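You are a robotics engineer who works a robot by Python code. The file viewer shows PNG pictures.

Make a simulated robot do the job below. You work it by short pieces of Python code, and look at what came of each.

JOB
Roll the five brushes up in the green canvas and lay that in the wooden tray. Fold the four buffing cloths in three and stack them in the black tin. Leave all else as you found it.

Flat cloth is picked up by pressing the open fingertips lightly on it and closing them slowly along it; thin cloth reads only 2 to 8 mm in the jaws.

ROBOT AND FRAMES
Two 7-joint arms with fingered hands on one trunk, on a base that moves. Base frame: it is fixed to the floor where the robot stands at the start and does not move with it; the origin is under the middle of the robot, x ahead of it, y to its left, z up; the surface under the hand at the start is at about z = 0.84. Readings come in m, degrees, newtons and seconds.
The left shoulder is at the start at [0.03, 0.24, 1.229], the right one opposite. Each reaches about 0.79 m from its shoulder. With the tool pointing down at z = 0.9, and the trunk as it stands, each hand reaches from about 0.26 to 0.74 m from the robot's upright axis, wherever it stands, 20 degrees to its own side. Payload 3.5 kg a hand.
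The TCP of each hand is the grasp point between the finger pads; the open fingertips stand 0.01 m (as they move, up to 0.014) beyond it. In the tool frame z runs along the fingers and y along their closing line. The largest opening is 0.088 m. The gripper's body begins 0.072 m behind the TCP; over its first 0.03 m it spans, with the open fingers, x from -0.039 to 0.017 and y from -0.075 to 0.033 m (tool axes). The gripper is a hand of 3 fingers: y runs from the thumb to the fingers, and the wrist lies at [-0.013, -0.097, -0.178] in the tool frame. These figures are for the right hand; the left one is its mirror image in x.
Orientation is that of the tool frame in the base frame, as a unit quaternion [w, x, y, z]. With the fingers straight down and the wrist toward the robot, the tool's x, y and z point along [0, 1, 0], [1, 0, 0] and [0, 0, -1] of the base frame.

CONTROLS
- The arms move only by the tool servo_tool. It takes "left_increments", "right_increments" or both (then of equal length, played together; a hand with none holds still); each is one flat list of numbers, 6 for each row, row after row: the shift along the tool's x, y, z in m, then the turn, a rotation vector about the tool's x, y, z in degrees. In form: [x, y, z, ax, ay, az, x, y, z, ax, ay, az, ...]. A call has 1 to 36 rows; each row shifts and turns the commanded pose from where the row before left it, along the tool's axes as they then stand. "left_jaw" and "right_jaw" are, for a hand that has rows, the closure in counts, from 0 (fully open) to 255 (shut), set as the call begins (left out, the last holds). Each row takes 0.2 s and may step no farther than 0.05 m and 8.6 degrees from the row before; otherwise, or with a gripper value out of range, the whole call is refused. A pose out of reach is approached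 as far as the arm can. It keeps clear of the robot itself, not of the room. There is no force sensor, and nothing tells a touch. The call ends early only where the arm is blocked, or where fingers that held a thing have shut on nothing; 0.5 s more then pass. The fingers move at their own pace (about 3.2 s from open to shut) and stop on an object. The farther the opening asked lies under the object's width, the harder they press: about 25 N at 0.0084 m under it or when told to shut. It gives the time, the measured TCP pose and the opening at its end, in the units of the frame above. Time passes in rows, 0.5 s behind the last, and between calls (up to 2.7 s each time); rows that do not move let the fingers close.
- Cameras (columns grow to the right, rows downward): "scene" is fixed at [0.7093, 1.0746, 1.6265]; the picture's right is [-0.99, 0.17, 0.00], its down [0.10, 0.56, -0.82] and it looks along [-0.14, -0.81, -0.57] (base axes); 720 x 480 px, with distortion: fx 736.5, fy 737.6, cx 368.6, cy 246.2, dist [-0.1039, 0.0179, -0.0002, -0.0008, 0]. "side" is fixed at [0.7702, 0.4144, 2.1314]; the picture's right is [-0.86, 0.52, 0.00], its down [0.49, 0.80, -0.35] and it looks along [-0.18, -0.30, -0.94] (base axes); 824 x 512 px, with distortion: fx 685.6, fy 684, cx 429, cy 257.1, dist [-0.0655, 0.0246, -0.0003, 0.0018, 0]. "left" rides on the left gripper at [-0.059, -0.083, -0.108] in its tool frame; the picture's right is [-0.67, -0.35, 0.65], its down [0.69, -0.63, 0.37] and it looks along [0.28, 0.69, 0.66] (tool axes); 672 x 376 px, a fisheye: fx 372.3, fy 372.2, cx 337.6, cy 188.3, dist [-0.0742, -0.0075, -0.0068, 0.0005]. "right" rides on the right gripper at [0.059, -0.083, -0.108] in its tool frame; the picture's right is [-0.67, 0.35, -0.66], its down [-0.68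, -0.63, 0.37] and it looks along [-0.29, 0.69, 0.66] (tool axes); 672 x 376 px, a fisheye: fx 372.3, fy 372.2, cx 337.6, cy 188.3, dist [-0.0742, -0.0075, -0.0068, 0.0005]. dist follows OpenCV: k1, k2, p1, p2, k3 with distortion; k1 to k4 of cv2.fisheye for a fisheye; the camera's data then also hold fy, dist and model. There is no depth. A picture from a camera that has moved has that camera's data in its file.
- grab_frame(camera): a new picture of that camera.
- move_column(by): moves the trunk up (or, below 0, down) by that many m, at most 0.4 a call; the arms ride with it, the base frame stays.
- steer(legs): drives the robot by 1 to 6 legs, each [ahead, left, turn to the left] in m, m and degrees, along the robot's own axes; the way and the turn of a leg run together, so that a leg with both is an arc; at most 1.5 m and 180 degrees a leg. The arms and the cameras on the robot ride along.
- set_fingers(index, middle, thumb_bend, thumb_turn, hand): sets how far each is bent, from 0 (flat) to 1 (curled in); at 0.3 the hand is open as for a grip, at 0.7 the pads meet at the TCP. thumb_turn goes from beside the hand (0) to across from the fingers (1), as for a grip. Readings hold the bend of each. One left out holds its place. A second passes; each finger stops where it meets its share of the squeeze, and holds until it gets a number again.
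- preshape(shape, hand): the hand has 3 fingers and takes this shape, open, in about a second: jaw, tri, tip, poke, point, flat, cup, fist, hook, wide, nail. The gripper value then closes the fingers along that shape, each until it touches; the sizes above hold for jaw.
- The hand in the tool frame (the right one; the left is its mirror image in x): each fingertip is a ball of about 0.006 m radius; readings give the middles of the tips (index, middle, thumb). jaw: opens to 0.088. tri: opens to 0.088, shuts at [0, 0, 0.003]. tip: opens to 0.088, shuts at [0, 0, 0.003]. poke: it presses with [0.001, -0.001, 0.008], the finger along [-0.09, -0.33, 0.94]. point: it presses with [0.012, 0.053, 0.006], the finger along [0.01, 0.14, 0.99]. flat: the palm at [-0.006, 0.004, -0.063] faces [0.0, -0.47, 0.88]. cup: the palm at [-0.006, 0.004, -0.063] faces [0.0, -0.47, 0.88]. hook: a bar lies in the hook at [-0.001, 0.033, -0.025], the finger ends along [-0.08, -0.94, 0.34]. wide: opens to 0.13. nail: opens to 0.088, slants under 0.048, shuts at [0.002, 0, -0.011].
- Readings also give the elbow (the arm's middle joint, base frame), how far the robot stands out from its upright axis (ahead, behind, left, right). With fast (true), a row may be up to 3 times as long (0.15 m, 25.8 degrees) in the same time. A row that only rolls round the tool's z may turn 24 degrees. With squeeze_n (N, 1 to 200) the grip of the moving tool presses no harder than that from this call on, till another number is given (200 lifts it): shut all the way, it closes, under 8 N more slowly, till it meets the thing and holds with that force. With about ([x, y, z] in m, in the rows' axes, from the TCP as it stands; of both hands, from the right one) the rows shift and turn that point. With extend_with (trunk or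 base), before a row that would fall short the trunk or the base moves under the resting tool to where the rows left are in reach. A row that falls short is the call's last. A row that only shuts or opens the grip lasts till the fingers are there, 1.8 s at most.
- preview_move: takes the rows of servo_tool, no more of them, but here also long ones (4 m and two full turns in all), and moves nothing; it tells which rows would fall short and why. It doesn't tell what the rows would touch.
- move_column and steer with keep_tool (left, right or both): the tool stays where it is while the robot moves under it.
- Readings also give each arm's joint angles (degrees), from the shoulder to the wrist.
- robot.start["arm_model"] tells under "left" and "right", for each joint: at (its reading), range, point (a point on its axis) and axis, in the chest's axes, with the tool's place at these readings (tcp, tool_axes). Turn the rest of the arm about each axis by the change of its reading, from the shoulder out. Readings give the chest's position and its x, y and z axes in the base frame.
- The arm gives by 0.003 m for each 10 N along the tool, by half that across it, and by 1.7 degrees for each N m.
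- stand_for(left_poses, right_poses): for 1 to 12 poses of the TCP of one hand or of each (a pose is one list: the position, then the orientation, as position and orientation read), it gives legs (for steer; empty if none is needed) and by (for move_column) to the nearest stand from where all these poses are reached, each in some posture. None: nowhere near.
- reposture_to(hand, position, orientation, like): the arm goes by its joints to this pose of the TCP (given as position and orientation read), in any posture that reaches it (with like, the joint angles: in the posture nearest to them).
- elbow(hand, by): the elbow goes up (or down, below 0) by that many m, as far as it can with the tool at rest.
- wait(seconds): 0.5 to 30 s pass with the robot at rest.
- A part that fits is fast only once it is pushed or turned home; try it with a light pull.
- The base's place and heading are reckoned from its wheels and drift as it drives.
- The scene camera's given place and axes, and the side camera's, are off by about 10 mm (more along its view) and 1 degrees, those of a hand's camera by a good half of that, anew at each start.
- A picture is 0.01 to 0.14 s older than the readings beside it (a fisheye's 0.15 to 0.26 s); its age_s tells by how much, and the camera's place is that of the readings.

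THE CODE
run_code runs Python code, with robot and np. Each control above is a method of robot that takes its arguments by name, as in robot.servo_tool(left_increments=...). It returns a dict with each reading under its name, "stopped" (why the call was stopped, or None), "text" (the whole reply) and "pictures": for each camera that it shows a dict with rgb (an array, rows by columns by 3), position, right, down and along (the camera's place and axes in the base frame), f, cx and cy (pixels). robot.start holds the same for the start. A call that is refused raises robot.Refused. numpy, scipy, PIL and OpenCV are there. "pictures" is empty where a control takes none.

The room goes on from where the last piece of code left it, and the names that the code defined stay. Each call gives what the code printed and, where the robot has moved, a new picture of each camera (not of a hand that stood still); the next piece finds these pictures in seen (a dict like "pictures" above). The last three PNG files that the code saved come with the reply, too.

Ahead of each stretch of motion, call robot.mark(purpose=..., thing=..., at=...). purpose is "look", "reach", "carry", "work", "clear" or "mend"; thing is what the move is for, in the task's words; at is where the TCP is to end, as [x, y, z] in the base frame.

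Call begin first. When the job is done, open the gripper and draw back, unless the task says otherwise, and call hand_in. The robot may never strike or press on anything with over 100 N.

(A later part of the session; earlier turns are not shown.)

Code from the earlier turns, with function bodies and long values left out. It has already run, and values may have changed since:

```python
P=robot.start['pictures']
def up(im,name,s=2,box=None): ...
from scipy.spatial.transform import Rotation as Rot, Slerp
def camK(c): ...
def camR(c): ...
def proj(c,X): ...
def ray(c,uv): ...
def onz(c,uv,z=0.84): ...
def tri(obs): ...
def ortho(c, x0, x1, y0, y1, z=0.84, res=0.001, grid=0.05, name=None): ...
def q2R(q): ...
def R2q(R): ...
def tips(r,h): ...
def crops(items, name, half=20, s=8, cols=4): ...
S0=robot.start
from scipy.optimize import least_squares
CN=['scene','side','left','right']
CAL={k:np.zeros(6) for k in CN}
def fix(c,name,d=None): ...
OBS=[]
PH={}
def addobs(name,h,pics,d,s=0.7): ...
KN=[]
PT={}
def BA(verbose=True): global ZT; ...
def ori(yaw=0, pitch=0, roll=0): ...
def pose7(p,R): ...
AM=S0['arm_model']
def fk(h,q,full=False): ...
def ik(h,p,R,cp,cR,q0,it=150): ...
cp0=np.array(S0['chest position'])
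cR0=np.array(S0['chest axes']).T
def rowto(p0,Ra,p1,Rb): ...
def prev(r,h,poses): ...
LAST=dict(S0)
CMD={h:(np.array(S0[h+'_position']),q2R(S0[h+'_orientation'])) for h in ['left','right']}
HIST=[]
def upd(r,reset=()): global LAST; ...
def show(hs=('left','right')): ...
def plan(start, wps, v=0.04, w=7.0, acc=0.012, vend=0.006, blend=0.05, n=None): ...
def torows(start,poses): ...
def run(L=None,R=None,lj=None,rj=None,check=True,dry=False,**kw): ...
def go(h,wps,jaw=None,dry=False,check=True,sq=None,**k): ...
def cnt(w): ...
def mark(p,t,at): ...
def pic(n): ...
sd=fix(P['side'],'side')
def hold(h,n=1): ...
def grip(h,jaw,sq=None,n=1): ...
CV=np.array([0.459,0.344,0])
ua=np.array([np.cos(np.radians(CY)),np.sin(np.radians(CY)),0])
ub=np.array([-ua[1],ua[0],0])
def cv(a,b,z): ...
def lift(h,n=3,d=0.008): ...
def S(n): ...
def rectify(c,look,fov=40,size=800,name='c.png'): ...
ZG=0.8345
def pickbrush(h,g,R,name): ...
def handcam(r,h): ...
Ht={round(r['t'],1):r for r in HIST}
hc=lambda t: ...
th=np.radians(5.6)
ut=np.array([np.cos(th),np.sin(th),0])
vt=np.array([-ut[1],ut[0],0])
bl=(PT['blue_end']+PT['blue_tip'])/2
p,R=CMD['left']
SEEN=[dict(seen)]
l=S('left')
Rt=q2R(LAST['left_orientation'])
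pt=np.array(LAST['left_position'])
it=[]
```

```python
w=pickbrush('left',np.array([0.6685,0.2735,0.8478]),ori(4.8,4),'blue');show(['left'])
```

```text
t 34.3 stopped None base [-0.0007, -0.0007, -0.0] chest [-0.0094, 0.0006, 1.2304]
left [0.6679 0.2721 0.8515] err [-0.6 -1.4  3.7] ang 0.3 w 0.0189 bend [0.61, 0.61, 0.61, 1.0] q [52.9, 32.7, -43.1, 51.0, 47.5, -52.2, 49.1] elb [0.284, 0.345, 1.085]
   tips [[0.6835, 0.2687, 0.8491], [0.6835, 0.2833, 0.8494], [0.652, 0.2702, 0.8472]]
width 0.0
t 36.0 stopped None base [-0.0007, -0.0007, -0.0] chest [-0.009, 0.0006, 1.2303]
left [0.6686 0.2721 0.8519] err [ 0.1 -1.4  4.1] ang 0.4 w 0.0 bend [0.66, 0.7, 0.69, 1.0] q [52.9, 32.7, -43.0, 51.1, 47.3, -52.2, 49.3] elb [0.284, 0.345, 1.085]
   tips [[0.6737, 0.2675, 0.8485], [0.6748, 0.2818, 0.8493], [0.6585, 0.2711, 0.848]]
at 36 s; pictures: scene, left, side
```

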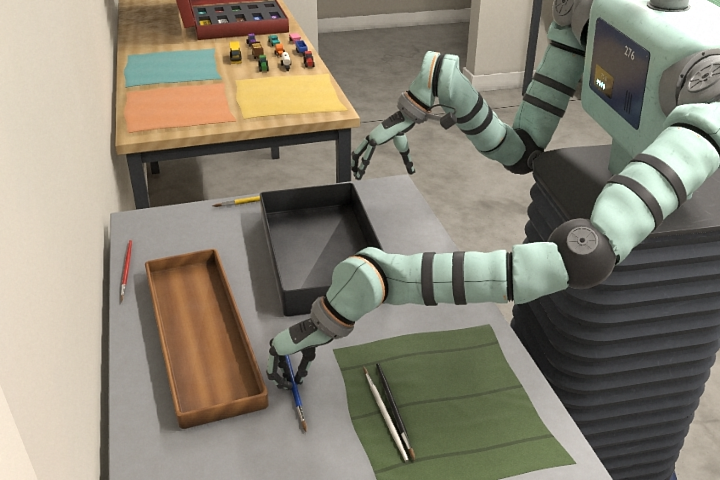

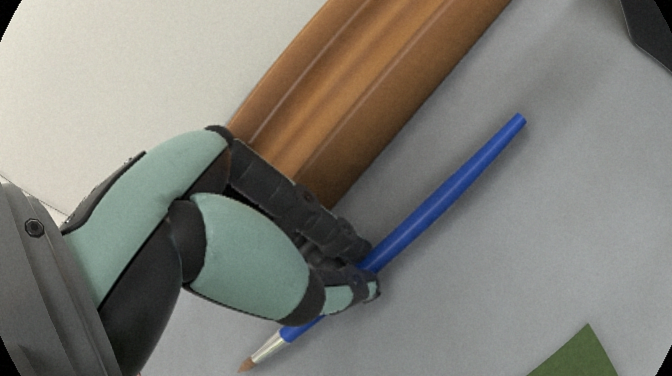

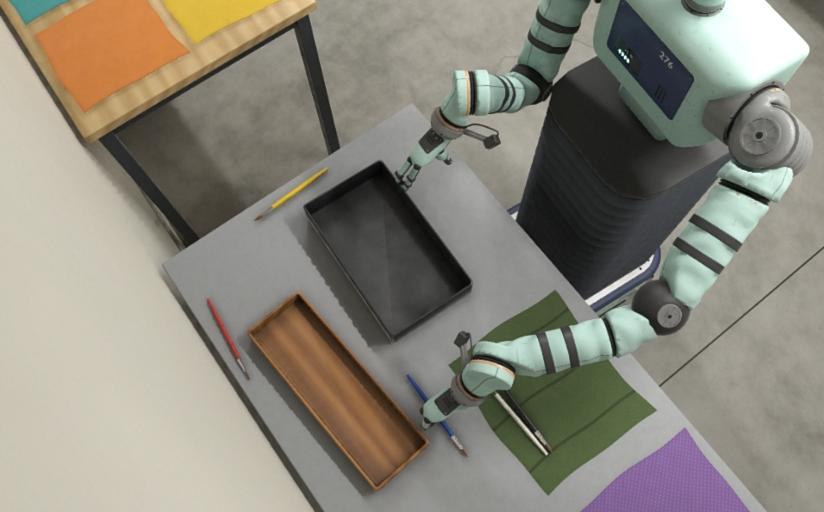

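```python
mark('carry','blue brush',cv(0.058,0,0.86))
p,R=CMD['left']
run(L=[(p+[-0.001,0,0.006],R),(p+[-0.003,0,0.014],R),(p+[-0.006,0,0.022],R),(p+[-0.010,0.002,0.030],R)]);show(['left'])
```

```text
t 37.3 stopped None base [-0.0007, -0.0007, -0.0] chest [-0.0088, 0.0012, 1.2308]
left [0.6573 0.2747 0.8793] err [-1.2 -0.8  1.5] ang 0.3 w 0.0 bend [0.7, 0.71, 0.71, 1.0] q [51.7, 37.7, -43.3, 61.3, 49.9, -58.9, 54.5] elb [0.276, 0.369, 1.092]
   tips [[0.6598, 0.2705, 0.876], [0.6601, 0.2836, 0.8773], [0.6525, 0.2756, 0.8779]]
at 37 s; pictures: scene, left, side
```

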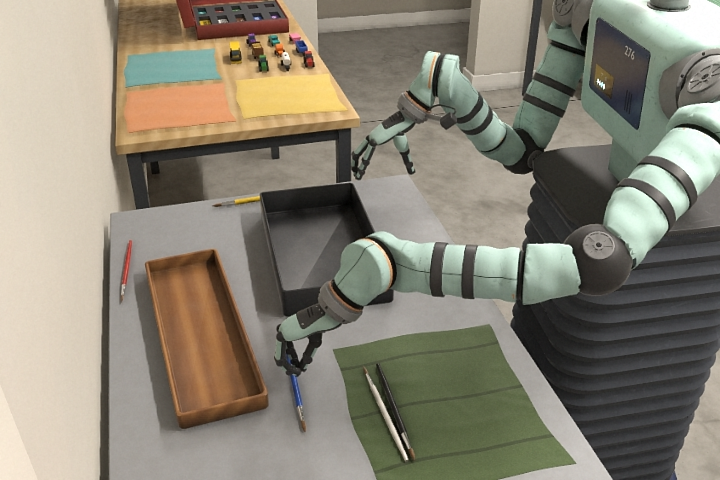

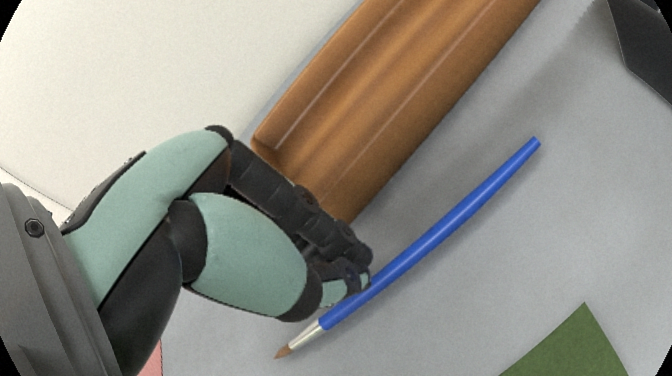

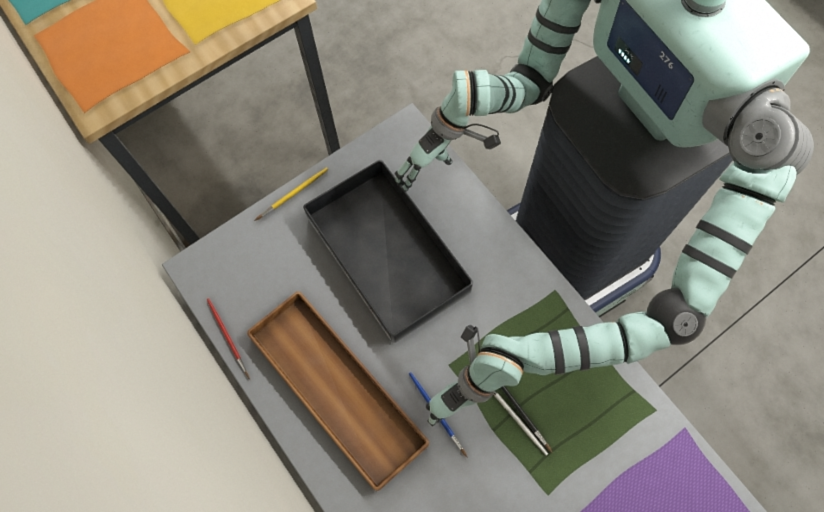

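```python
SEEN.append(dict(seen))
e=tri([(S('left'),(536,140)),(S('side'),(410.5,373))]);t=tri([(S('left'),(274.5,358.5)),(S('side'),(466,456.5)),(S('scene'),(304,431.5))]);print(e,t)
print(onz(S('left'),[(536,140),(274.5,358.5)],0.8455),onz(S('side'),[(410.5,373),(466,456.5)],0.8455))
ortho(S('left'),0.6,0.8,0.15,0.4,z=0.8455,res=0.0003,grid=0.02,name='a.png')
ortho(S('left'),0.6,0.8,0.15,0.4,z=0.871,res=0.0003,grid=0.02,name='b.png')
ortho(S('side'),0.6,0.8,0.15,0.4,z=0.871,res=0.0003,grid=0.02,name='c.png')
```

```text
(array([0.6666, 0.1838, 0.8481]), [0.0008414305703445226, 0.0008414305703444855]) (array([0.659 , 0.3698, 0.845 ]), [0.00032680301908313353, 0.0002089778345086892, 0.00012591091435845117])
[[0.6685 0.1826 0.8455]
 [0.6583 0.3693 0.8455]] [[0.6664 0.1842 0.8455]
 [0.6592 0.3698 0.8455]]
at 37 s; pictures: a.png, b.png, c.png
```

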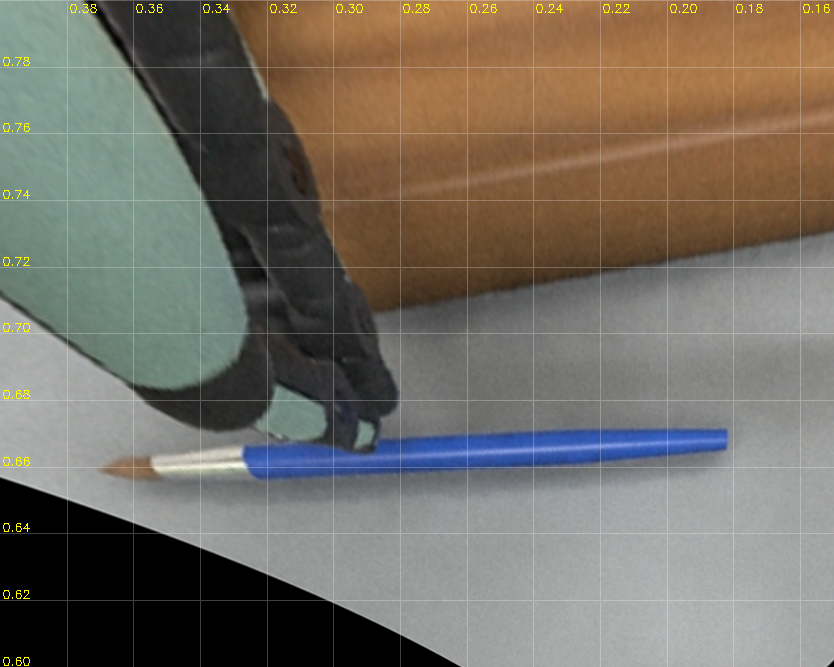

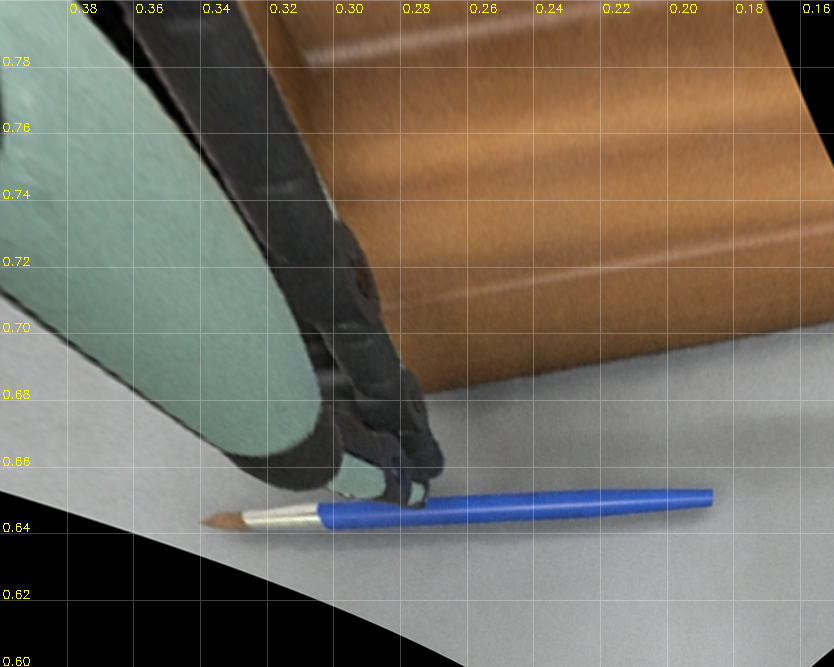

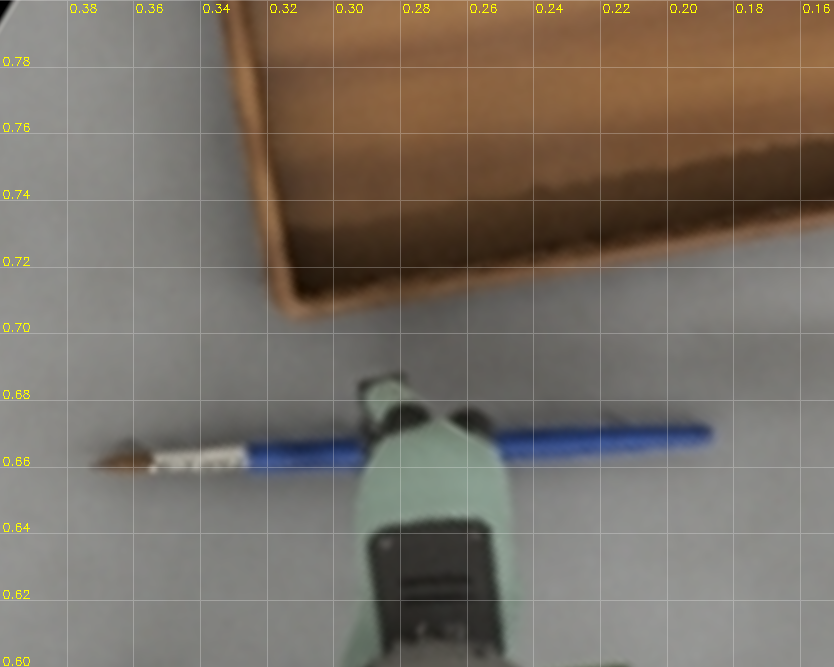

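```python
mark('mend','blue brush',[0.6615,0.264,0.836])
go('left',[([0.656,0.268,0.895],ori(3,0))],v=0.012)
upd(robot.preshape(shape='nail',hand='left'));print(LAST['left_grip_width'])
grip('left',cnt(0.017));print(LAST['left_grip_width'],LAST['left_fingertips'])
go('left',[([0.6622,0.2655,0.862],ori(3,0))],v=0.012,acc=0.004,vend=0.003);show(['left'])
```

```text
0.0796
0.0183 [[-0.0025, 0.0138, -0.0111], [0.0069, -0.0028, -0.0398], [-0.0025, -0.0161, -0.0127]]
t 43.2 stopped None base [-0.0007, -0.0007, -0.0] chest [-0.0085, 0.0009, 1.2308]
left [0.6615 0.2643 0.8633] err [-0.7 -1.2  1.3] ang 0.2 w 0.0187 bend [0.72, 0.93, 0.5, 1.0] q [54.5, 33.8, -43.8, 52.6, 54.8, -57.8, 46.9] elb [0.288, 0.347, 1.094]
   tips [[0.6767, 0.2636, 0.8742], [0.6582, 0.271, 0.9031], [0.6455, 0.261, 0.876]]
at 43 s; pictures: scene, left, side
```

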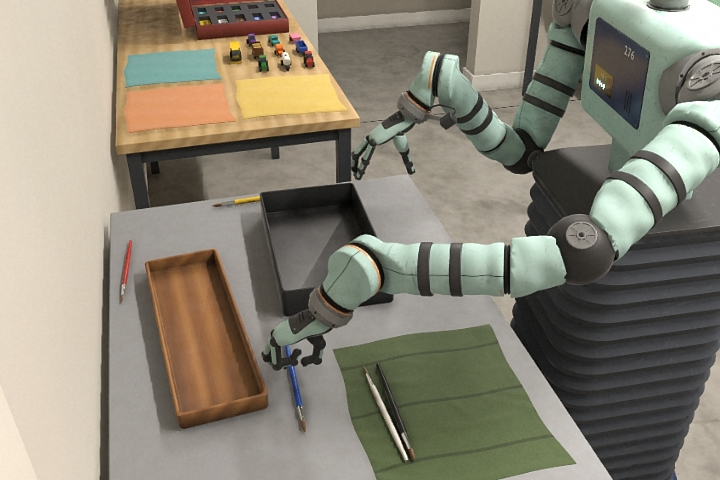

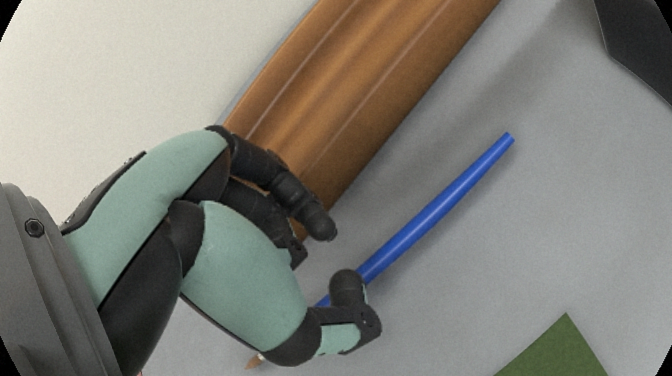

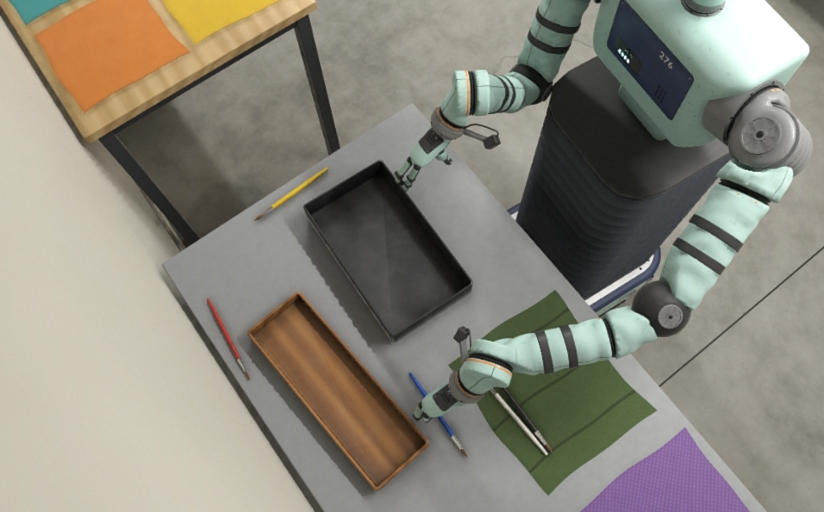

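```python
SEEN.append(dict(seen))
ortho(S('side'),0.6,0.8,0.15,0.4,z=0.90,res=0.0003,grid=0.02,name='c.png')
ortho(S('left'),0.6,0.8,0.15,0.4,z=0.8455,res=0.0003,grid=0.02,name='a.png')
```

```text
at 43 s; pictures: c.png, a.png
```

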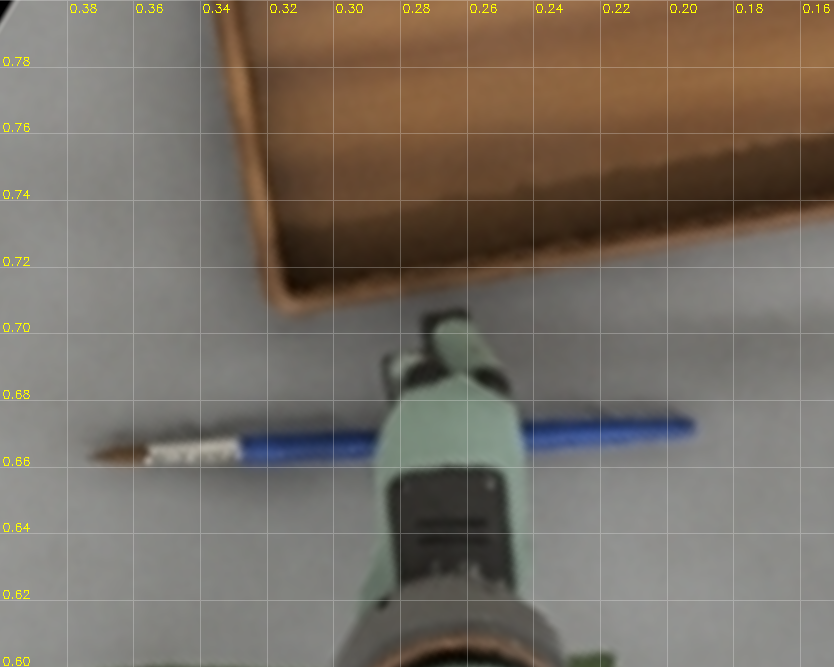

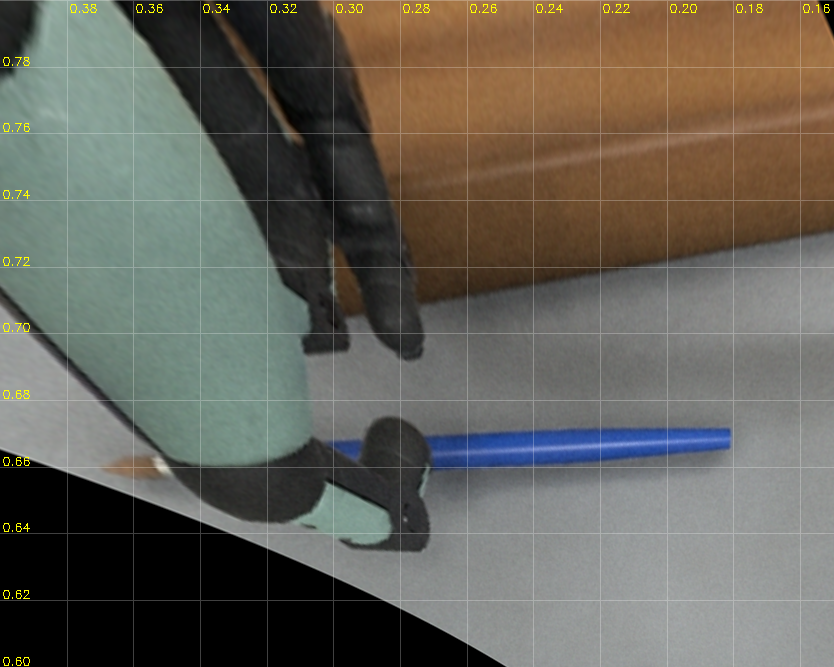

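```python
scn=S('scene');e=onz(scn,[(378,364.5),(413,460),(364,368),(406.5,460)],0.846);print(e,(e-CV)@ua,(e-CV)@ub)
ab=np.mean((e[:2]-CV)@ua)
w=pickbrush('left',np.array([0.6640,0.268,ZG]),ori(3),'blue')
tg=cv(ab-0.010,-0.006,0.846)
mark('carry','blue brush',tg)
p,R=CMD['left']
a=[(p+[-0.001*(i+1),0,0.008*(i+1)],R) for i in range(3)];p,R=a[-1]
a+=plan(a[-1],[(p+[-0.02,0.005,0.03],R),(tg+[0.0,0,0.04],ori(5.5)),(tg,ori(5.5))],v=0.03,acc=0.008,vend=0.004)
if w>0.001: r=run(L=a);show(['left'])
```

```text
[[0.5336 0.2567 0.846 ]
 [0.5225 0.4445 0.846 ]
 [0.5559 0.2607 0.846 ]
 [0.531  0.4429 0.846 ]] [0.0674 0.0713 0.0899 0.0797] [-0.093   0.095  -0.0908  0.0929]
t 44.8 stopped None base [-0.0007, -0.0007, -0.0] chest [-0.0085, 0.0009, 1.2308]
left [0.6633 0.2674 0.8358] err [-0.7 -0.6  1.3] ang 0.2 w 0.0187 bend [0.72, 0.93, 0.5, 1.0] q [54.6, 30.8, -44.5, 45.3, 53.6, -51.7, 42.6] elb [0.291, 0.333, 1.088]
   tips [[0.6785, 0.2667, 0.8467], [0.66, 0.2741, 0.8756], [0.6473, 0.2641, 0.8485]]
width 0.0048
t 50.4 stopped None base [-0.0007, -0.0007, -0.0] chest [-0.0094, 0.0015, 1.231]
left [0.5179 0.3415 0.8482] err [-0.735  -1.2787  2.2   ] ang 0.2 w 0.004 bend [0.75, 1.0, 0.5, 1.0] q [28.6, 56.5, -38.4, 93.8, 50.7, -63.9, 64.8] elb [0.166, 0.469, 1.081]
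   tips [[0.5252, 0.3402, 0.857], [0.5155, 0.3472, 0.896], [0.5086, 0.3387, 0.8596]]
at 50 s; pictures: scene, left, side
```

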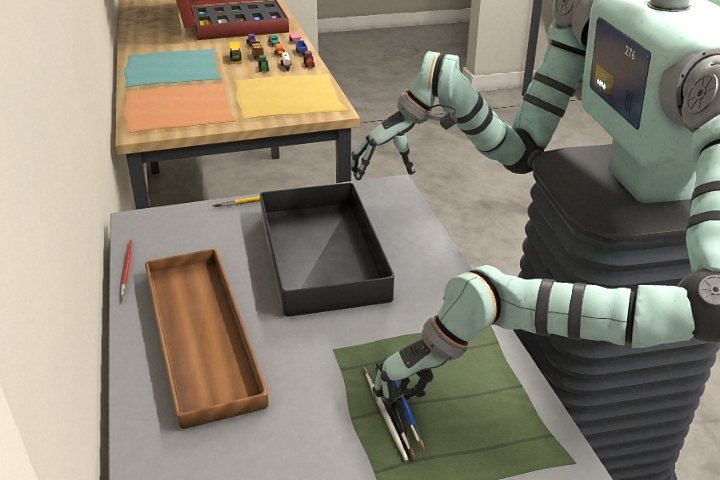

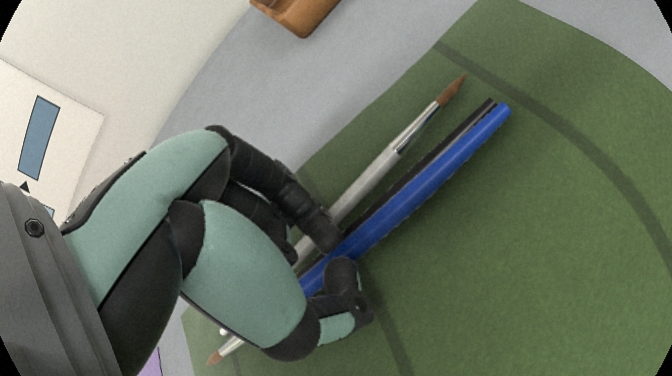

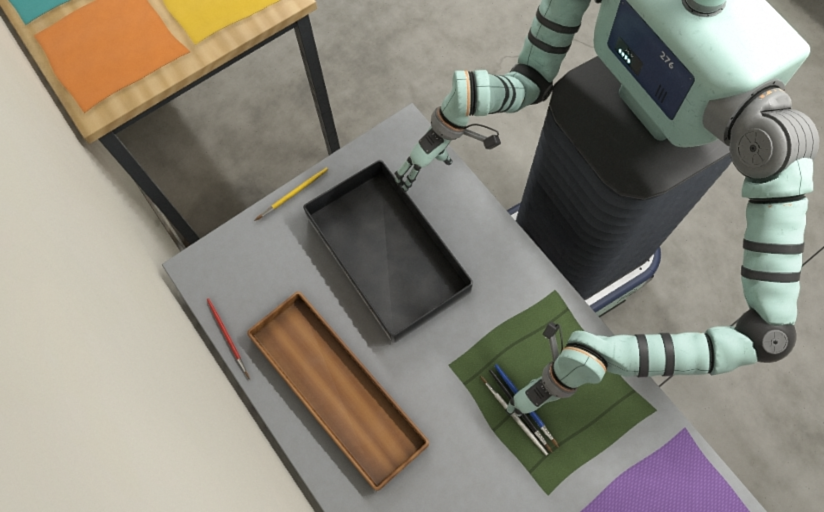

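```python
p,R=CMD['left']
rest=np.array([0.31,0.43,0.97])
mark('clear','blue brush',rest)
run(L=[(p+[0,0,-0.001],R)],lj=cnt(0.02),check=False)
grip('left',cnt(0.02))
go('left',[(p+[-0.005,0,0.07],R),(rest,ori(0))],v=0.045)
show()
def chest(bx,by,hd):
    Rz=Rot.from_euler('z',hd,degrees=True).as_matrix();return np.array([bx,by,0])+Rz@(cp0+[0.0007,-0.001,0]),Rz@cR0
def follow(h,q,cp,cR,poses):
    out=[];rg=np.array(AM[h]['range'])
    p,R=fk(h,q);cur=(cp+cR@p,cR@R)
    for ps in poses:
        for a in plan(cur,[ps],v=0.05,acc=0.05): q,e=ik(h,a[0],a[1],cp,cR,q,40)
        pts=fk(h,q,True)[2];cur=ps
        out.append((round(e,3),q.round(0).tolist(),(cp+cR@pts[3]).round(2).tolist()))
    return out
for hd in [40,50,60]:
  for v in [0.0,0.08]:
    b=0.098*ut+v*vt;cp,cR=chest(b[0],b[1],hd)
    print(hd,v,b)
    for o in follow('right',LAST['right_joint angles'],cp,cR,[(np.array([0.687,-0.271,0.836]),ori(98)),(np.array([0.5,0.35,0.845]),ori(5)),(np.array([0.935,-0.075,0.836]),ori(0))]): print('   ',o)
```

```text
t 54.0 stopped None base [-0.0007, -0.0007, -0.0] chest [-0.0107, 0.0022, 1.2305]
left [0.3086 0.4287 0.9722] err [-1.4 -1.3  2.2] ang 0.2 w 0.0195 bend [0.71, 0.93, 0.5, 1.0] q [2.4, 125.5, -44.2, 134.5, 11.7, -20.6, 114.1] elb [0.056, 0.497, 1.387]
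   tips [[0.3246, 0.4276, 0.9816], [0.3057, 0.4359, 1.0123], [0.2915, 0.4268, 0.9842]]
right [ 0.4537 -0.1075  0.9743] err [-0.6  0.4  0.2] ang 0.0 w 0.0878 bend [0.3, 0.3, 0.3, 0.97] q [23.8, -7.5, -10.9, 118.6, 32.4, -129.0, 57.8] elb [0.156, -0.185, 0.958]
   tips [[0.5031, -0.1022, 0.9722], [0.5028, -0.1167, 0.9715], [0.403, -0.108, 0.9731]]
40 0.0 [0.0975 0.0096 0.    ]
    (np.float64(0.0), [2.0, 43.0, 41.0, 63.0, 114.0, -127.0, -55.0], [0.43, -0.31, 1.02])
    (np.float64(0.001), [39.0, -21.0, -12.0, 61.0, -11.0, -99.0, 97.0], [0.32, 0.06, 1.01])
    (np.float64(0.007), [54.0, 40.0, 8.0, 11.0, 27.0, -41.0, 25.0], [0.56, -0.12, 1.12])
40 0.08 [0.0897 0.0892 0.    ]
    (np.float64(0.0), [7.0, 52.0, 48.0, 39.0, 109.0, -131.0, -70.0], [0.46, -0.24, 1.06])
    (np.float64(0.0), [21.0, -21.0, -12.0, 85.0, -15.0, -100.0, 83.0], [0.27, 0.08, 0.97])
    (np.float64(0.011), [49.0, 45.0, 19.0, 11.0, 30.0, -40.0, 10.0], [0.56, -0.08, 1.12])
50 0.0 [0.0975 0.0096 0.    ]
    (np.float64(0.0), [-13.0, 42.0, 52.0, 65.0, 118.0, -126.0, -57.0], [0.43, -0.31, 1.03])
    (np.float64(0.0), [31.0, -21.0, -2.0, 75.0, -18.0, -101.0, 91.0], [0.3, 0.06, 0.99])
    (np.float64(0.0), [32.0, 43.0, 27.0, 37.0, 28.0, -58.0, 29.0], [0.56, -0.13, 1.06])
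50 0.08 [0.0897 0.0892 0.    ]
    (np.float64(0.0), [-9.0, 52.0, 59.0, 40.0, 115.0, -131.0, -73.0], [0.46, -0.23, 1.07])
    (np.float64(0.0), [15.0, -21.0, -4.0, 96.0, -18.0, -101.0, 79.0], [0.26, 0.09, 0.96])
    (np.float64(0.0), [30.0, 50.0, 33.0, 28.0, 35.0, -52.0, 14.0], [0.56, -0.08, 1.08])
60 0.0 [0.0975 0.0096 0.    ]
    (np.float64(0.0), [-27.0, 40.0, 60.0, 64.0, 123.0, -122.0, -63.0], [0.43, -0.3, 1.05])
    (np.float64(0.0), [25.0, -21.0, 7.0, 87.0, -21.0, -101.0, 86.0], [0.28, 0.07, 0.97])
    (np.float64(0.0), [16.0, 44.0, 44.0, 49.0, 31.0, -63.0, 28.0], [0.55, -0.12, 1.04])
60 0.08 [0.0897 0.0892 0.    ]
    (np.float64(0.0), [-24.0, 52.0, 65.0, 34.0, 121.0, -127.0, -80.0], [0.48, -0.22, 1.09])
    (np.float64(0.0), [10.0, -21.0, 4.0, 105.0, -18.0, -101.0, 76.0], [0.25, 0.1, 0.95])
    (np.float64(0.0), [12.0, 50.0, 48.0, 40.0, 40.0, -58.0, 15.0], [0.55, -0.07, 1.06])
at 54 s; pictures: scene, left, side
```

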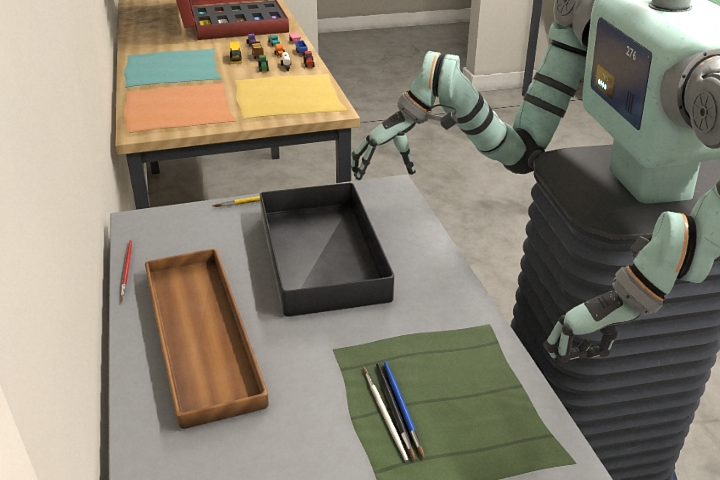

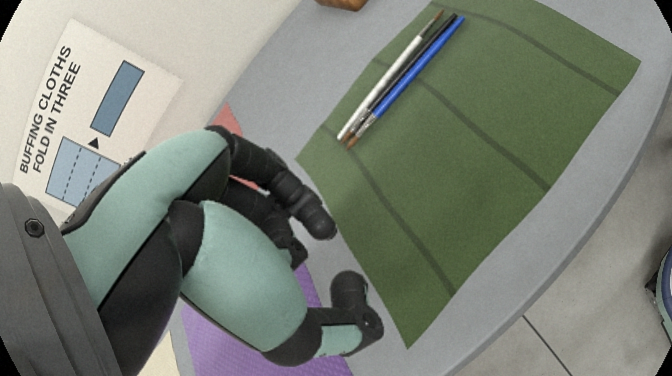

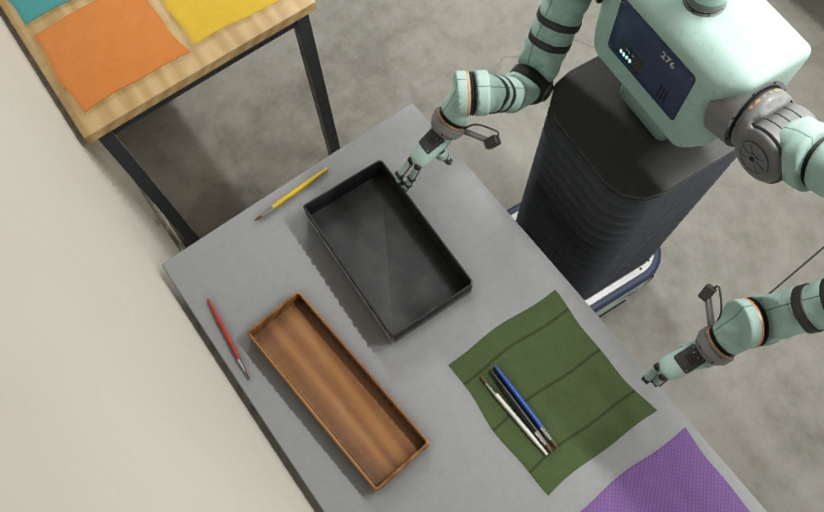

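```python
SEEN.append(dict(seen))
def drive(x,y,hd,**k):
    bx,by,bh=LAST['robot x, y, heading'];t=np.radians(hd-bh);c,s=np.cos(np.radians(bh)),np.sin(np.radians(bh))
    d=np.array([c*(x-bx)+s*(y-by),-s*(x-bx)+c*(y-by)])
    if abs(t)>1e-4: d=np.linalg.solve(np.array([[np.sin(t),-(1-np.cos(t))],[1-np.cos(t),np.sin(t)]])/t,d)
    r=robot.steer(legs=[[float(d[0]),float(d[1]),float(hd-bh)]],**k);upd(r,reset=['left','right']);return r
b=0.085*ut+0.01*vt
mark('reach','red brush',[0.935,-0.075,0.85])
r=drive(b[0],b[1],58);print(b);show();print(r['text'][-600:])
```

```text
[0.0836 0.0182 0.    ]
t 57.1 stopped None base [0.0777, 0.0202, 56.1] chest [0.0764, 0.0119, 1.2305]
left [-0.099   0.5152  0.9724] err [0. 0. 0.] ang 0.0 w 0.0195 bend [0.71, 0.93, 0.5, 1.0] q [2.3, 125.6, -44.0, 134.5, 11.9, -20.7, 113.9] elb [-0.297, 0.344, 1.387]
   tips [[-0.0891, 0.5279, 0.9817], [-0.1064, 0.5168, 1.0125], [-0.1069, 0.5, 0.9845]]
right [0.4268 0.3354 0.9742] err [0. 0. 0.] ang 0.0 w 0.0878 bend [0.3, 0.3, 0.3, 0.97] q [23.8, -7.5, -10.9, 118.6, 32.4, -129.1, 57.8] elb [0.324, 0.045, 0.958]
   tips [[0.45, 0.3793, 0.972], [0.4619, 0.371, 0.9713], [0.3989, 0.2931, 0.9731]]
, 0.3354, 0.9742]
right_orientation: [0.0, 0.292, 0.956, -0.002]
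right_grip_width: 0.0878
right_shape: jaw
right_bend: [0.3, 0.3, 0.3, 0.97]
right_fingertips: [[0.0053, 0.0494, 0.002], [-0.0092, 0.0491, 0.0027], [-0.0005, -0.0507, 0.0013]]
right_joint angles: [23.8, -7.5, -10.9, 118.6, 32.4, -129.1, 57.8]
right_elbow: [0.324, 0.045, 0.958]
trunk travel left (down, up): [-0.306, 0.149]
robot x, y, heading: [0.0777, 0.0202, 56.1]
stands out: [0.52, 0.26, 0.57, 0.3]
chest position: [0.0764, 0.0119, 1.2305]
chest axes: [[0.558, 0.8276, -0.0615], [-0.8292, 0.559, -0.0012], [0.0334, 0.0517, 0.9981]]
at 57 s; pictures: scene, right, left, side
```

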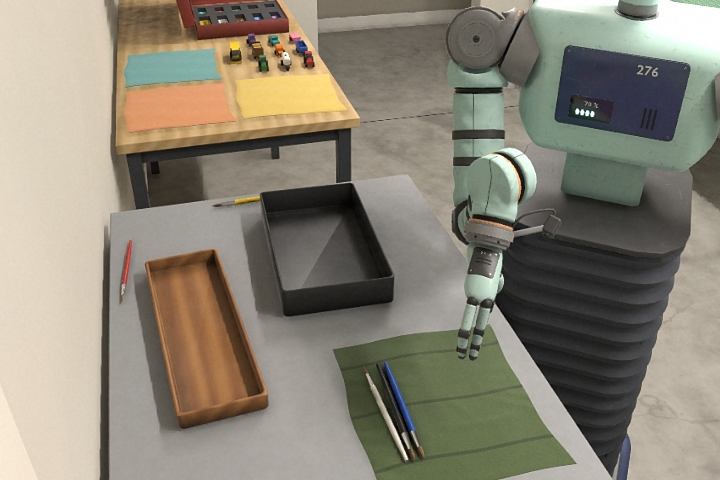

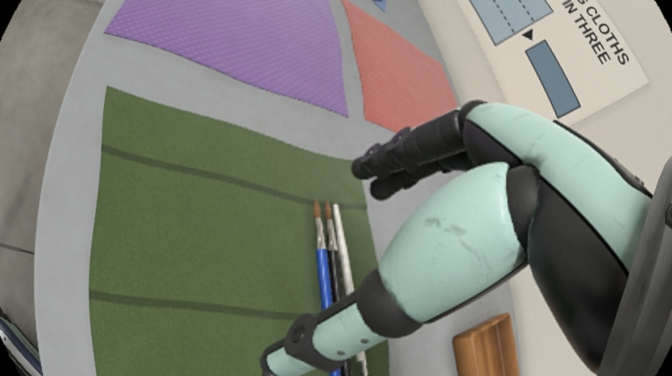

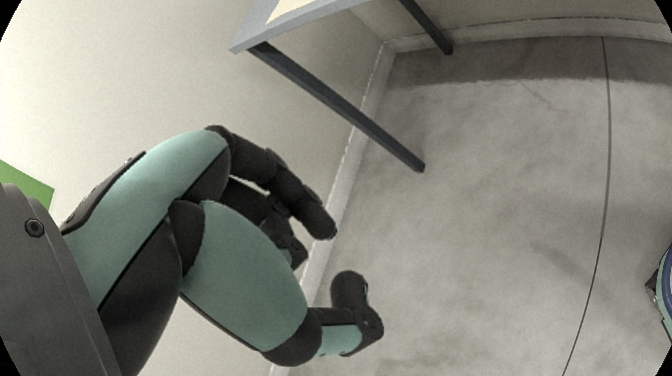

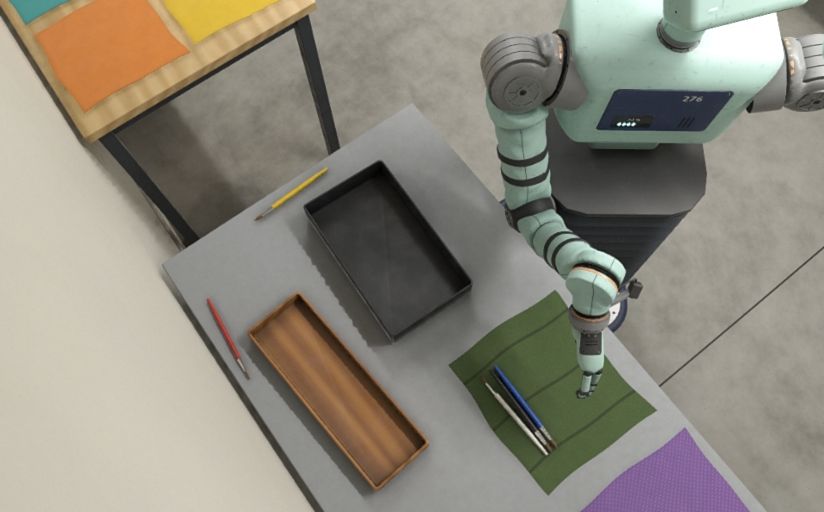

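```python
SEEN.append(dict(seen))
tr=tips(LAST,'right');it=[]
for cn in ['scene','side']:
    c=S(cn);it.append((c,proj(c,tr[:2]).mean(0),cn,proj(c,tr)))
c=S('right')
for n in ['cv_nl']: it.append((c,proj(c,PT[n])[0],n))
pn=onz(sd,(685.3,427.5),0.842)[0];print(pn)
it+=[(c,proj(c,pn)[0],'purple nr'),(S('side'),(685.3,427.5),'purple nr'),(c,(337,205),'white end'),(S('side'),(548,454),'white end'),(S('scene'),(406.5,460),'white end'),
(c,(317,201),'blue tip'),(S('side'),(556,448),'blue tip'),(S('scene'),(422,459),'blue tip'),(c,(372,180),'fingers',proj(c,tr))]
crops(it,'a.png',half=20,s=8)
for i in it: print(i[2],i[1:2],i[3:] )
```

```text
[0.2813 0.5412 0.842 ]
scene (array([454.9525, 348.7289]),) (array([[460.1911, 350.1247],
       [449.7138, 347.3331],
       [478.0947, 304.5468]]),)
side (array([571.8837, 389.533 ]),) (array([[576.162 , 389.7585],
       [567.6054, 389.3076],
       [571.4447, 332.6233]]),)
cv_nl (array([92.6289, 73.3155]),) ()
purple nr (array([89.7893, 22.0246]),) ()
purple nr ((685.3, 427.5),) ()
white end ((337, 205),) ()
white end ((548, 454),) ()
white end ((406.5, 460),) ()
blue tip ((317, 201),) ()
blue tip ((556, 448),) ()
blue tip ((422, 459),) ()
fingers ((372, 180),) (array([[362.425 , 169.692 ],
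       [380.6152, 191.3825],
       [280.7664, 366.2757]]),)
at 57 s; pictures: a.png
```

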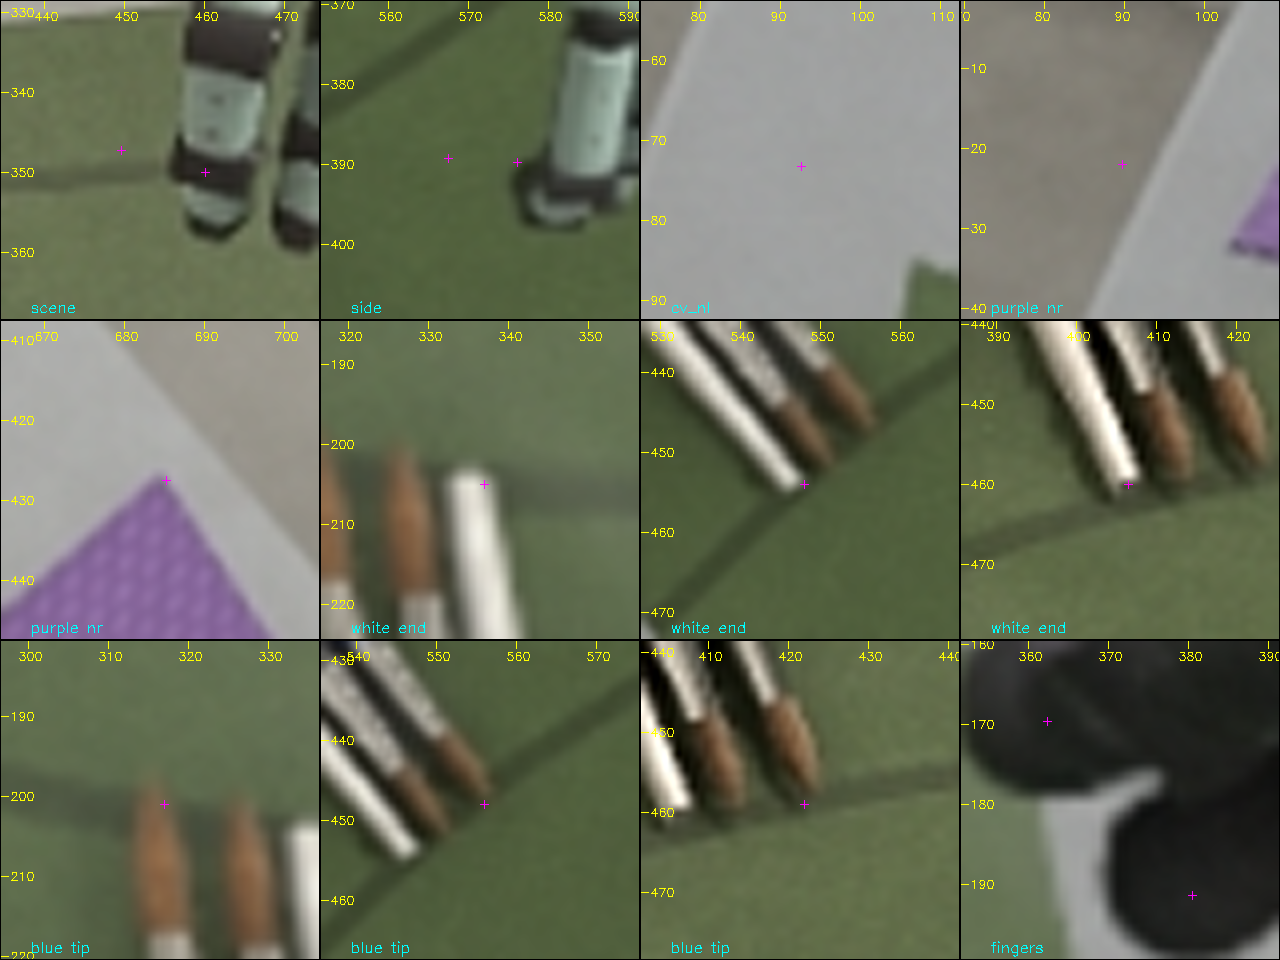

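```python
ODO={0:np.zeros(3)};ST=1;ODO[1]=np.zeros(3)
def odoM(o):
    c,s=np.cos(o[2]),np.sin(o[2]);return np.array([[c,-s,0],[s,c,0],[0,0,1]]),np.array([o[0],o[1],0])
def tag(c,st=None):
    o=dict(c);o['st']=ST if st is None else st;return o
def fix(c,name,d=None,odo=None):
    d=CAL[name] if d is None else d
    R=camR(c); R2=Rot.from_rotvec(d[3:]).as_matrix().T@R; p=c['position']+d[:3]@R
    if name in('left','right'):
        M,t=odoM((odo or ODO)[c.get('st',0)]);p=M@p+t;R2=R2@M.T
    o=dict(c); o['position']=p; o['right'],o['down'],o['along']=R2; return o
def S(n): return fix(tag(seen[n]),n)
def pic(n): return fix(tag(robot.grab_frame(camera=n)['pictures'][n]),n)
RAW=dict(LAST)
def toworld(r):
    M,t=odoM(ODO[ST]);o=dict(r)
    for h in ['left','right']:
        o[h+'_position']=(M@np.array(r[h+'_position'])+t).round(5).tolist();o[h+'_orientation']=R2q(M@q2R(r[h+'_orientation']));o[h+'_elbow']=(M@np.array(r[h+'_elbow'])+t).round(3).tolist()
    b=r['robot x, y, heading'];p=M@np.array([b[0],b[1],0])+t;o['robot x, y, heading']=[round(float(p[0]),4),round(float(p[1]),4),round(b[2]+float(np.degrees(ODO[ST][2])),2)]
    o['chest position']=(M@np.array(r['chest position'])+t).round(4).tolist();o['chest axes']=(np.array(r['chest axes'])@M.T).tolist()
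    return o
def upd(r,reset=()):
    global LAST,RAW
    RAW=dict(RAW);RAW.update(r);LAST=toworld(RAW);HIST.append(LAST)
    for h in reset: CMD[h]=(np.array(LAST[h+'_position']),q2R(LAST[h+'_orientation']))
    return r
def setodo(new):
    global LAST
    M0,t0=odoM(ODO[ST]);M1,t1=odoM(new);ODO[ST]=np.array(new)
    for h in CMD: CMD[h]=(M1@M0.T@(CMD[h][0]-t0)+t1,M1@M0.T@CMD[h][1])
    LAST=toworld(RAW)
KN=[k+(0,) for k in KN if len(k)==5]
def addkn(cn,h,i,uv,s=0.8,pics=None): KN.append((cn,tag((pics or seen)[cn]),tips(RAW,h)[i],np.array(uv,float),s,ST))
def addobs(name,h,pics,d,s=0.7):
    PH[name]=h
    for cn,uv in d.items(): OBS.append((name,cn,tag(pics[cn]),np.array(uv,float),s))
def BA(verbose=True,pts_out=()):
    global ZT
    names=sorted(PH);sts=[k for k in sorted(ODO) if k>0];x0=[np.concatenate([CAL[k] for k in CN]),[ZT]]+[ODO[k] for k in sts]
    n0=25+3*len(sts)
    for n in names:
        o=[o for o in OBS if o[0]==n][0]; X=PT[n] if n in PT else onz(fix(o[2],o[1]),o[3],0.84)[0]; x0.append([X[0],X[1],X[2]-ZT-(PH[n] or 0)])
    x0=np.concatenate(x0)
    def res(x):
        r=[];zt=x[24];cal={k:x[6*i:6*i+6] for i,k in enumerate(CN)};odo={0:np.zeros(3)};odo.update({k:x[25+3*i:28+3*i] for i,k in enumerate(sts)})
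        for k in CN:
            sp,sr=(0.008,0.015) if k in('scene','side') else (0.004,0.009)
            r+=list(cal[k][:3]/sp)+list(cal[k][3:]/sr)
        r.append((zt-0.8408)/0.0007)
        for k in sts: r+=list((odo[k]-odo[k-1])/[0.04,0.04,0.06])
        pts={}
        for i,n in enumerate(names):
            p=x[n0+3*i:n0+3+3*i]; h=PH[n]
            pts[n]=np.array([p[0],p[1],zt+(h or 0)+p[2]]); r.append(p[2]/(0.0007 if h is not None else 1))
        for n,cn,c,uv,s in OBS: r+=list((proj(fix(c,cn,cal[cn],odo),pts[n])[0]-uv)/s)
        for cn,c,X,uv,s,st in KN:
            M,t=odoM(odo[st]);r+=list((proj(fix(c,cn,cal[cn],odo),M@X+t)[0]-uv)/s)
        res.pts=pts;res.odo=odo
        return np.array(r)
    s=least_squares(res,x0,loss='soft_l1',f_scale=2,x_scale=0.01,max_nfev=30); r=res(s.x)
    for i,k in enumerate(CN): CAL[k]=s.x[6*i:6*i+6].copy()
    ZT=s.x[24];PT.update(res.pts)
    for k in sts:
        if k==ST: setodo(res.odo[k].copy())
        else: ODO[k]=res.odo[k].copy()
    if verbose:
        print('ZT',ZT,'rms',np.sqrt(np.mean(r**2)),'max',np.abs(r).max(),'odo',ODO[ST][:2],np.degrees(ODO[ST][2]),'base',LAST['robot x, y, heading'])
        for k in CN: print(k,CAL[k][:3],np.degrees(CAL[k][3:]))
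        for n in pts_out: print(n,PT[n])
        rr=r[n0+len(names):].reshape(-1,2)
        for o,e in zip([(o[0],o[1]) for o in OBS]+[('kn',k[0]) for k in KN],rr):
            if np.abs(e).max()>2.2: print('  out',o,e)
addobs('cv_nl',.001,seen,{'right':(106.4,84.7)},1.0)
addobs('pu_nr',.001,seen,{'right':(103,32.5),'side':(684.6,426.3)})
addobs('w1',.005,seen,{'right':(335.3,203),'side':(547,454),'scene':(406.3,460)})
addobs('b1',.006,seen,{'right':(315.5,198),'side':(557,447.7),'scene':(423,458.3)},1.0)
addkn('scene','right',1,(461.3,354.8));addkn('scene','right',0,(471.8,356.3));addkn('side','right',1,(581,394),1.2)
addkn('right','right',1,(380.8,189),1.2);addkn('right','right',0,(363,168),1.5)
BA(pts_out=['red_end','red_tip','yel_tip']);show()
sd=fix(P['side'],'side');sc=fix(P['scene'],'scene')
ortho(S('right'),0.15,1.0,0.3,1.3,z=0.842,name='a.png')
l=S('left');print(onz(l,[(229,49.5),(266,24)],0.841),onz(l,[(422,170),(448,52),(395,52),(330,250),(290,376)],0))
```

```text
ZT 0.8412694530587124 rms 0.4934531131912516 max 2.169869217809719 odo [ 0.0039 -0.0039] 2.3466413021611885 base [0.0807, 0.0195, 58.45]
scene [ 0.0036 -0.0054  0.0113] [ 0.5246  0.8778 -0.076 ]
side [ 0.0018 -0.0058 -0.0122] [0.1652 0.16   0.2994]
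left [-0.0005 -0.0038 -0.0035] [-0.1376 -0.4007  0.0311]
right [-0.0016  0.0029  0.0037] [0.0943 0.0776 0.2419]
red_end [ 0.9359 -0.1566  0.8453]
red_tip [0.9372 0.0341 0.845 ]
yel_tip [ 0.7803 -0.259   0.8462]
t 57.1 stopped None base [0.0807, 0.0195, 58.45] chest [0.0797, 0.0112, 1.2305]
left [-0.1162  0.5069  0.9724] err [-0.0006  0.0018  0.    ] ang 0.0 w 0.0195 bend [0.71, 0.93, 0.5, 1.0] q [2.3, 125.6, -44.0, 134.5, 11.9, -20.7, 113.9] elb [-0.307, 0.328, 1.387]
   tips [[-0.1068, 0.5199, 0.9817], [-0.1237, 0.5082, 1.0125], [-0.1234, 0.4913, 0.9845]]
right [0.4166 0.3487 0.9742] err [-0.0016  0.0021  0.    ] ang 0.0 w 0.0878 bend [0.3, 0.3, 0.3, 0.97] q [23.8, -7.5, -10.9, 118.6, 32.4, -129.1, 57.8] elb [0.326, 0.054, 0.958]
   tips [[0.438, 0.3936, 0.972], [0.4501, 0.3857, 0.9713], [0.3904, 0.3053, 0.9731]]
[[0.1931 1.2374 0.841 ]
 [0.2344 1.0896 0.841 ]] [[ 0.2324  1.2263  0.    ]
 [ 0.7969  1.2995  0.    ]
 [ 0.8185  1.623   0.    ]
 [-0.1805  1.5208  0.    ]
 [-0.7629  1.4425  0.    ]]
at 57 s; pictures: a.png
```

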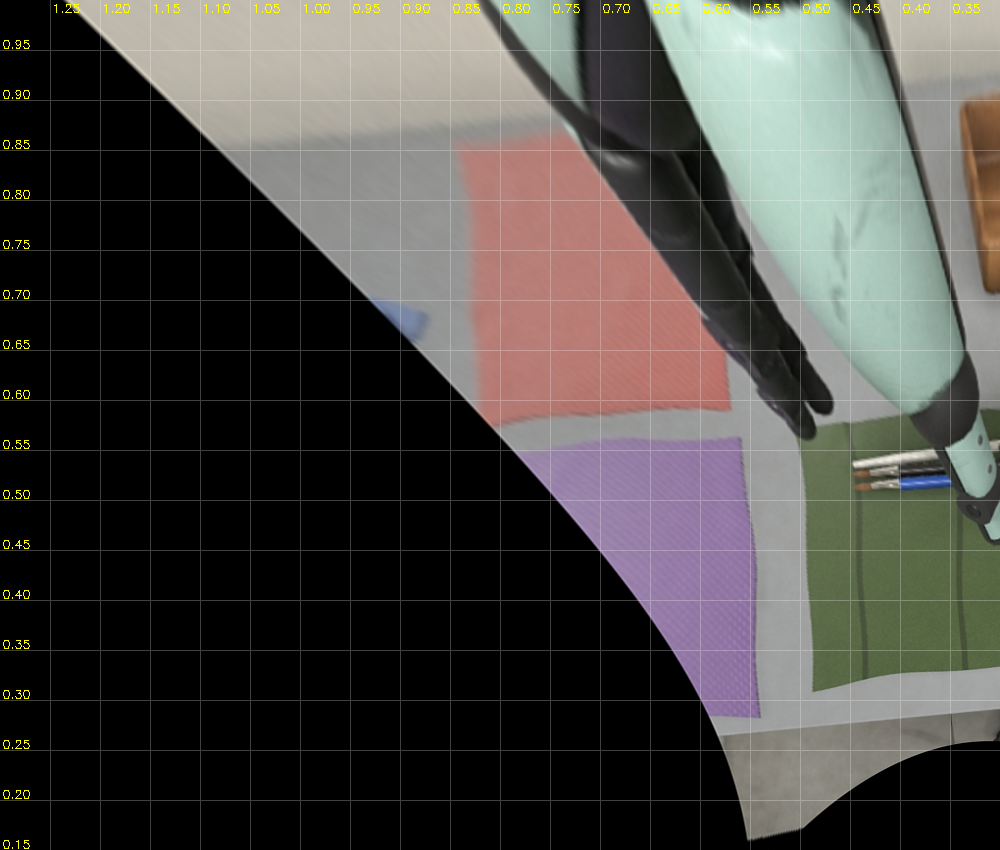

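```python
l54=fix(tag(SEEN[-2]['left'],0),'left');r57=S('right')
pairs={'TR':((123.3,60.5),(581,104)),'BR':((145,70.5),(558.5,117)),'BL':((110.3,137),(526,49.5)),'TL':((90,125),(546,40.3)),'signTR':((72,17.5),(650,83))}
it=[]
for k,(a,b) in pairs.items():
    X,e=tri([(l54,a),(r57,b)]);print(k,X,X@ut,e);it+=[(l54,a,k),(r57,b,k)]
crops(it,'a.png',half=12,s=10)
```

```text
TR [0.9041 0.6328 1.0688] 0.9615434447425208 [0.002785771268272878, 0.002785771268272411]
BR [0.8956 0.6261 1.0173] 0.9524114478092398 [0.0027569587172020086, 0.0027569587172023434]
BL [0.89   0.7875 1.0162] 0.9626375825086324 [0.00453864288162671, 0.0045386428816264306]
TL [0.9014 0.7913 1.0686] 0.9742915122580457 [0.0014093964321552502, 0.0014093964321555293]
signTR [0.9157 0.6101 1.2282] 0.9708870716906498 [0.004000054594049932, 0.0040000545940501835]
at 57 s; pictures: a.png
```

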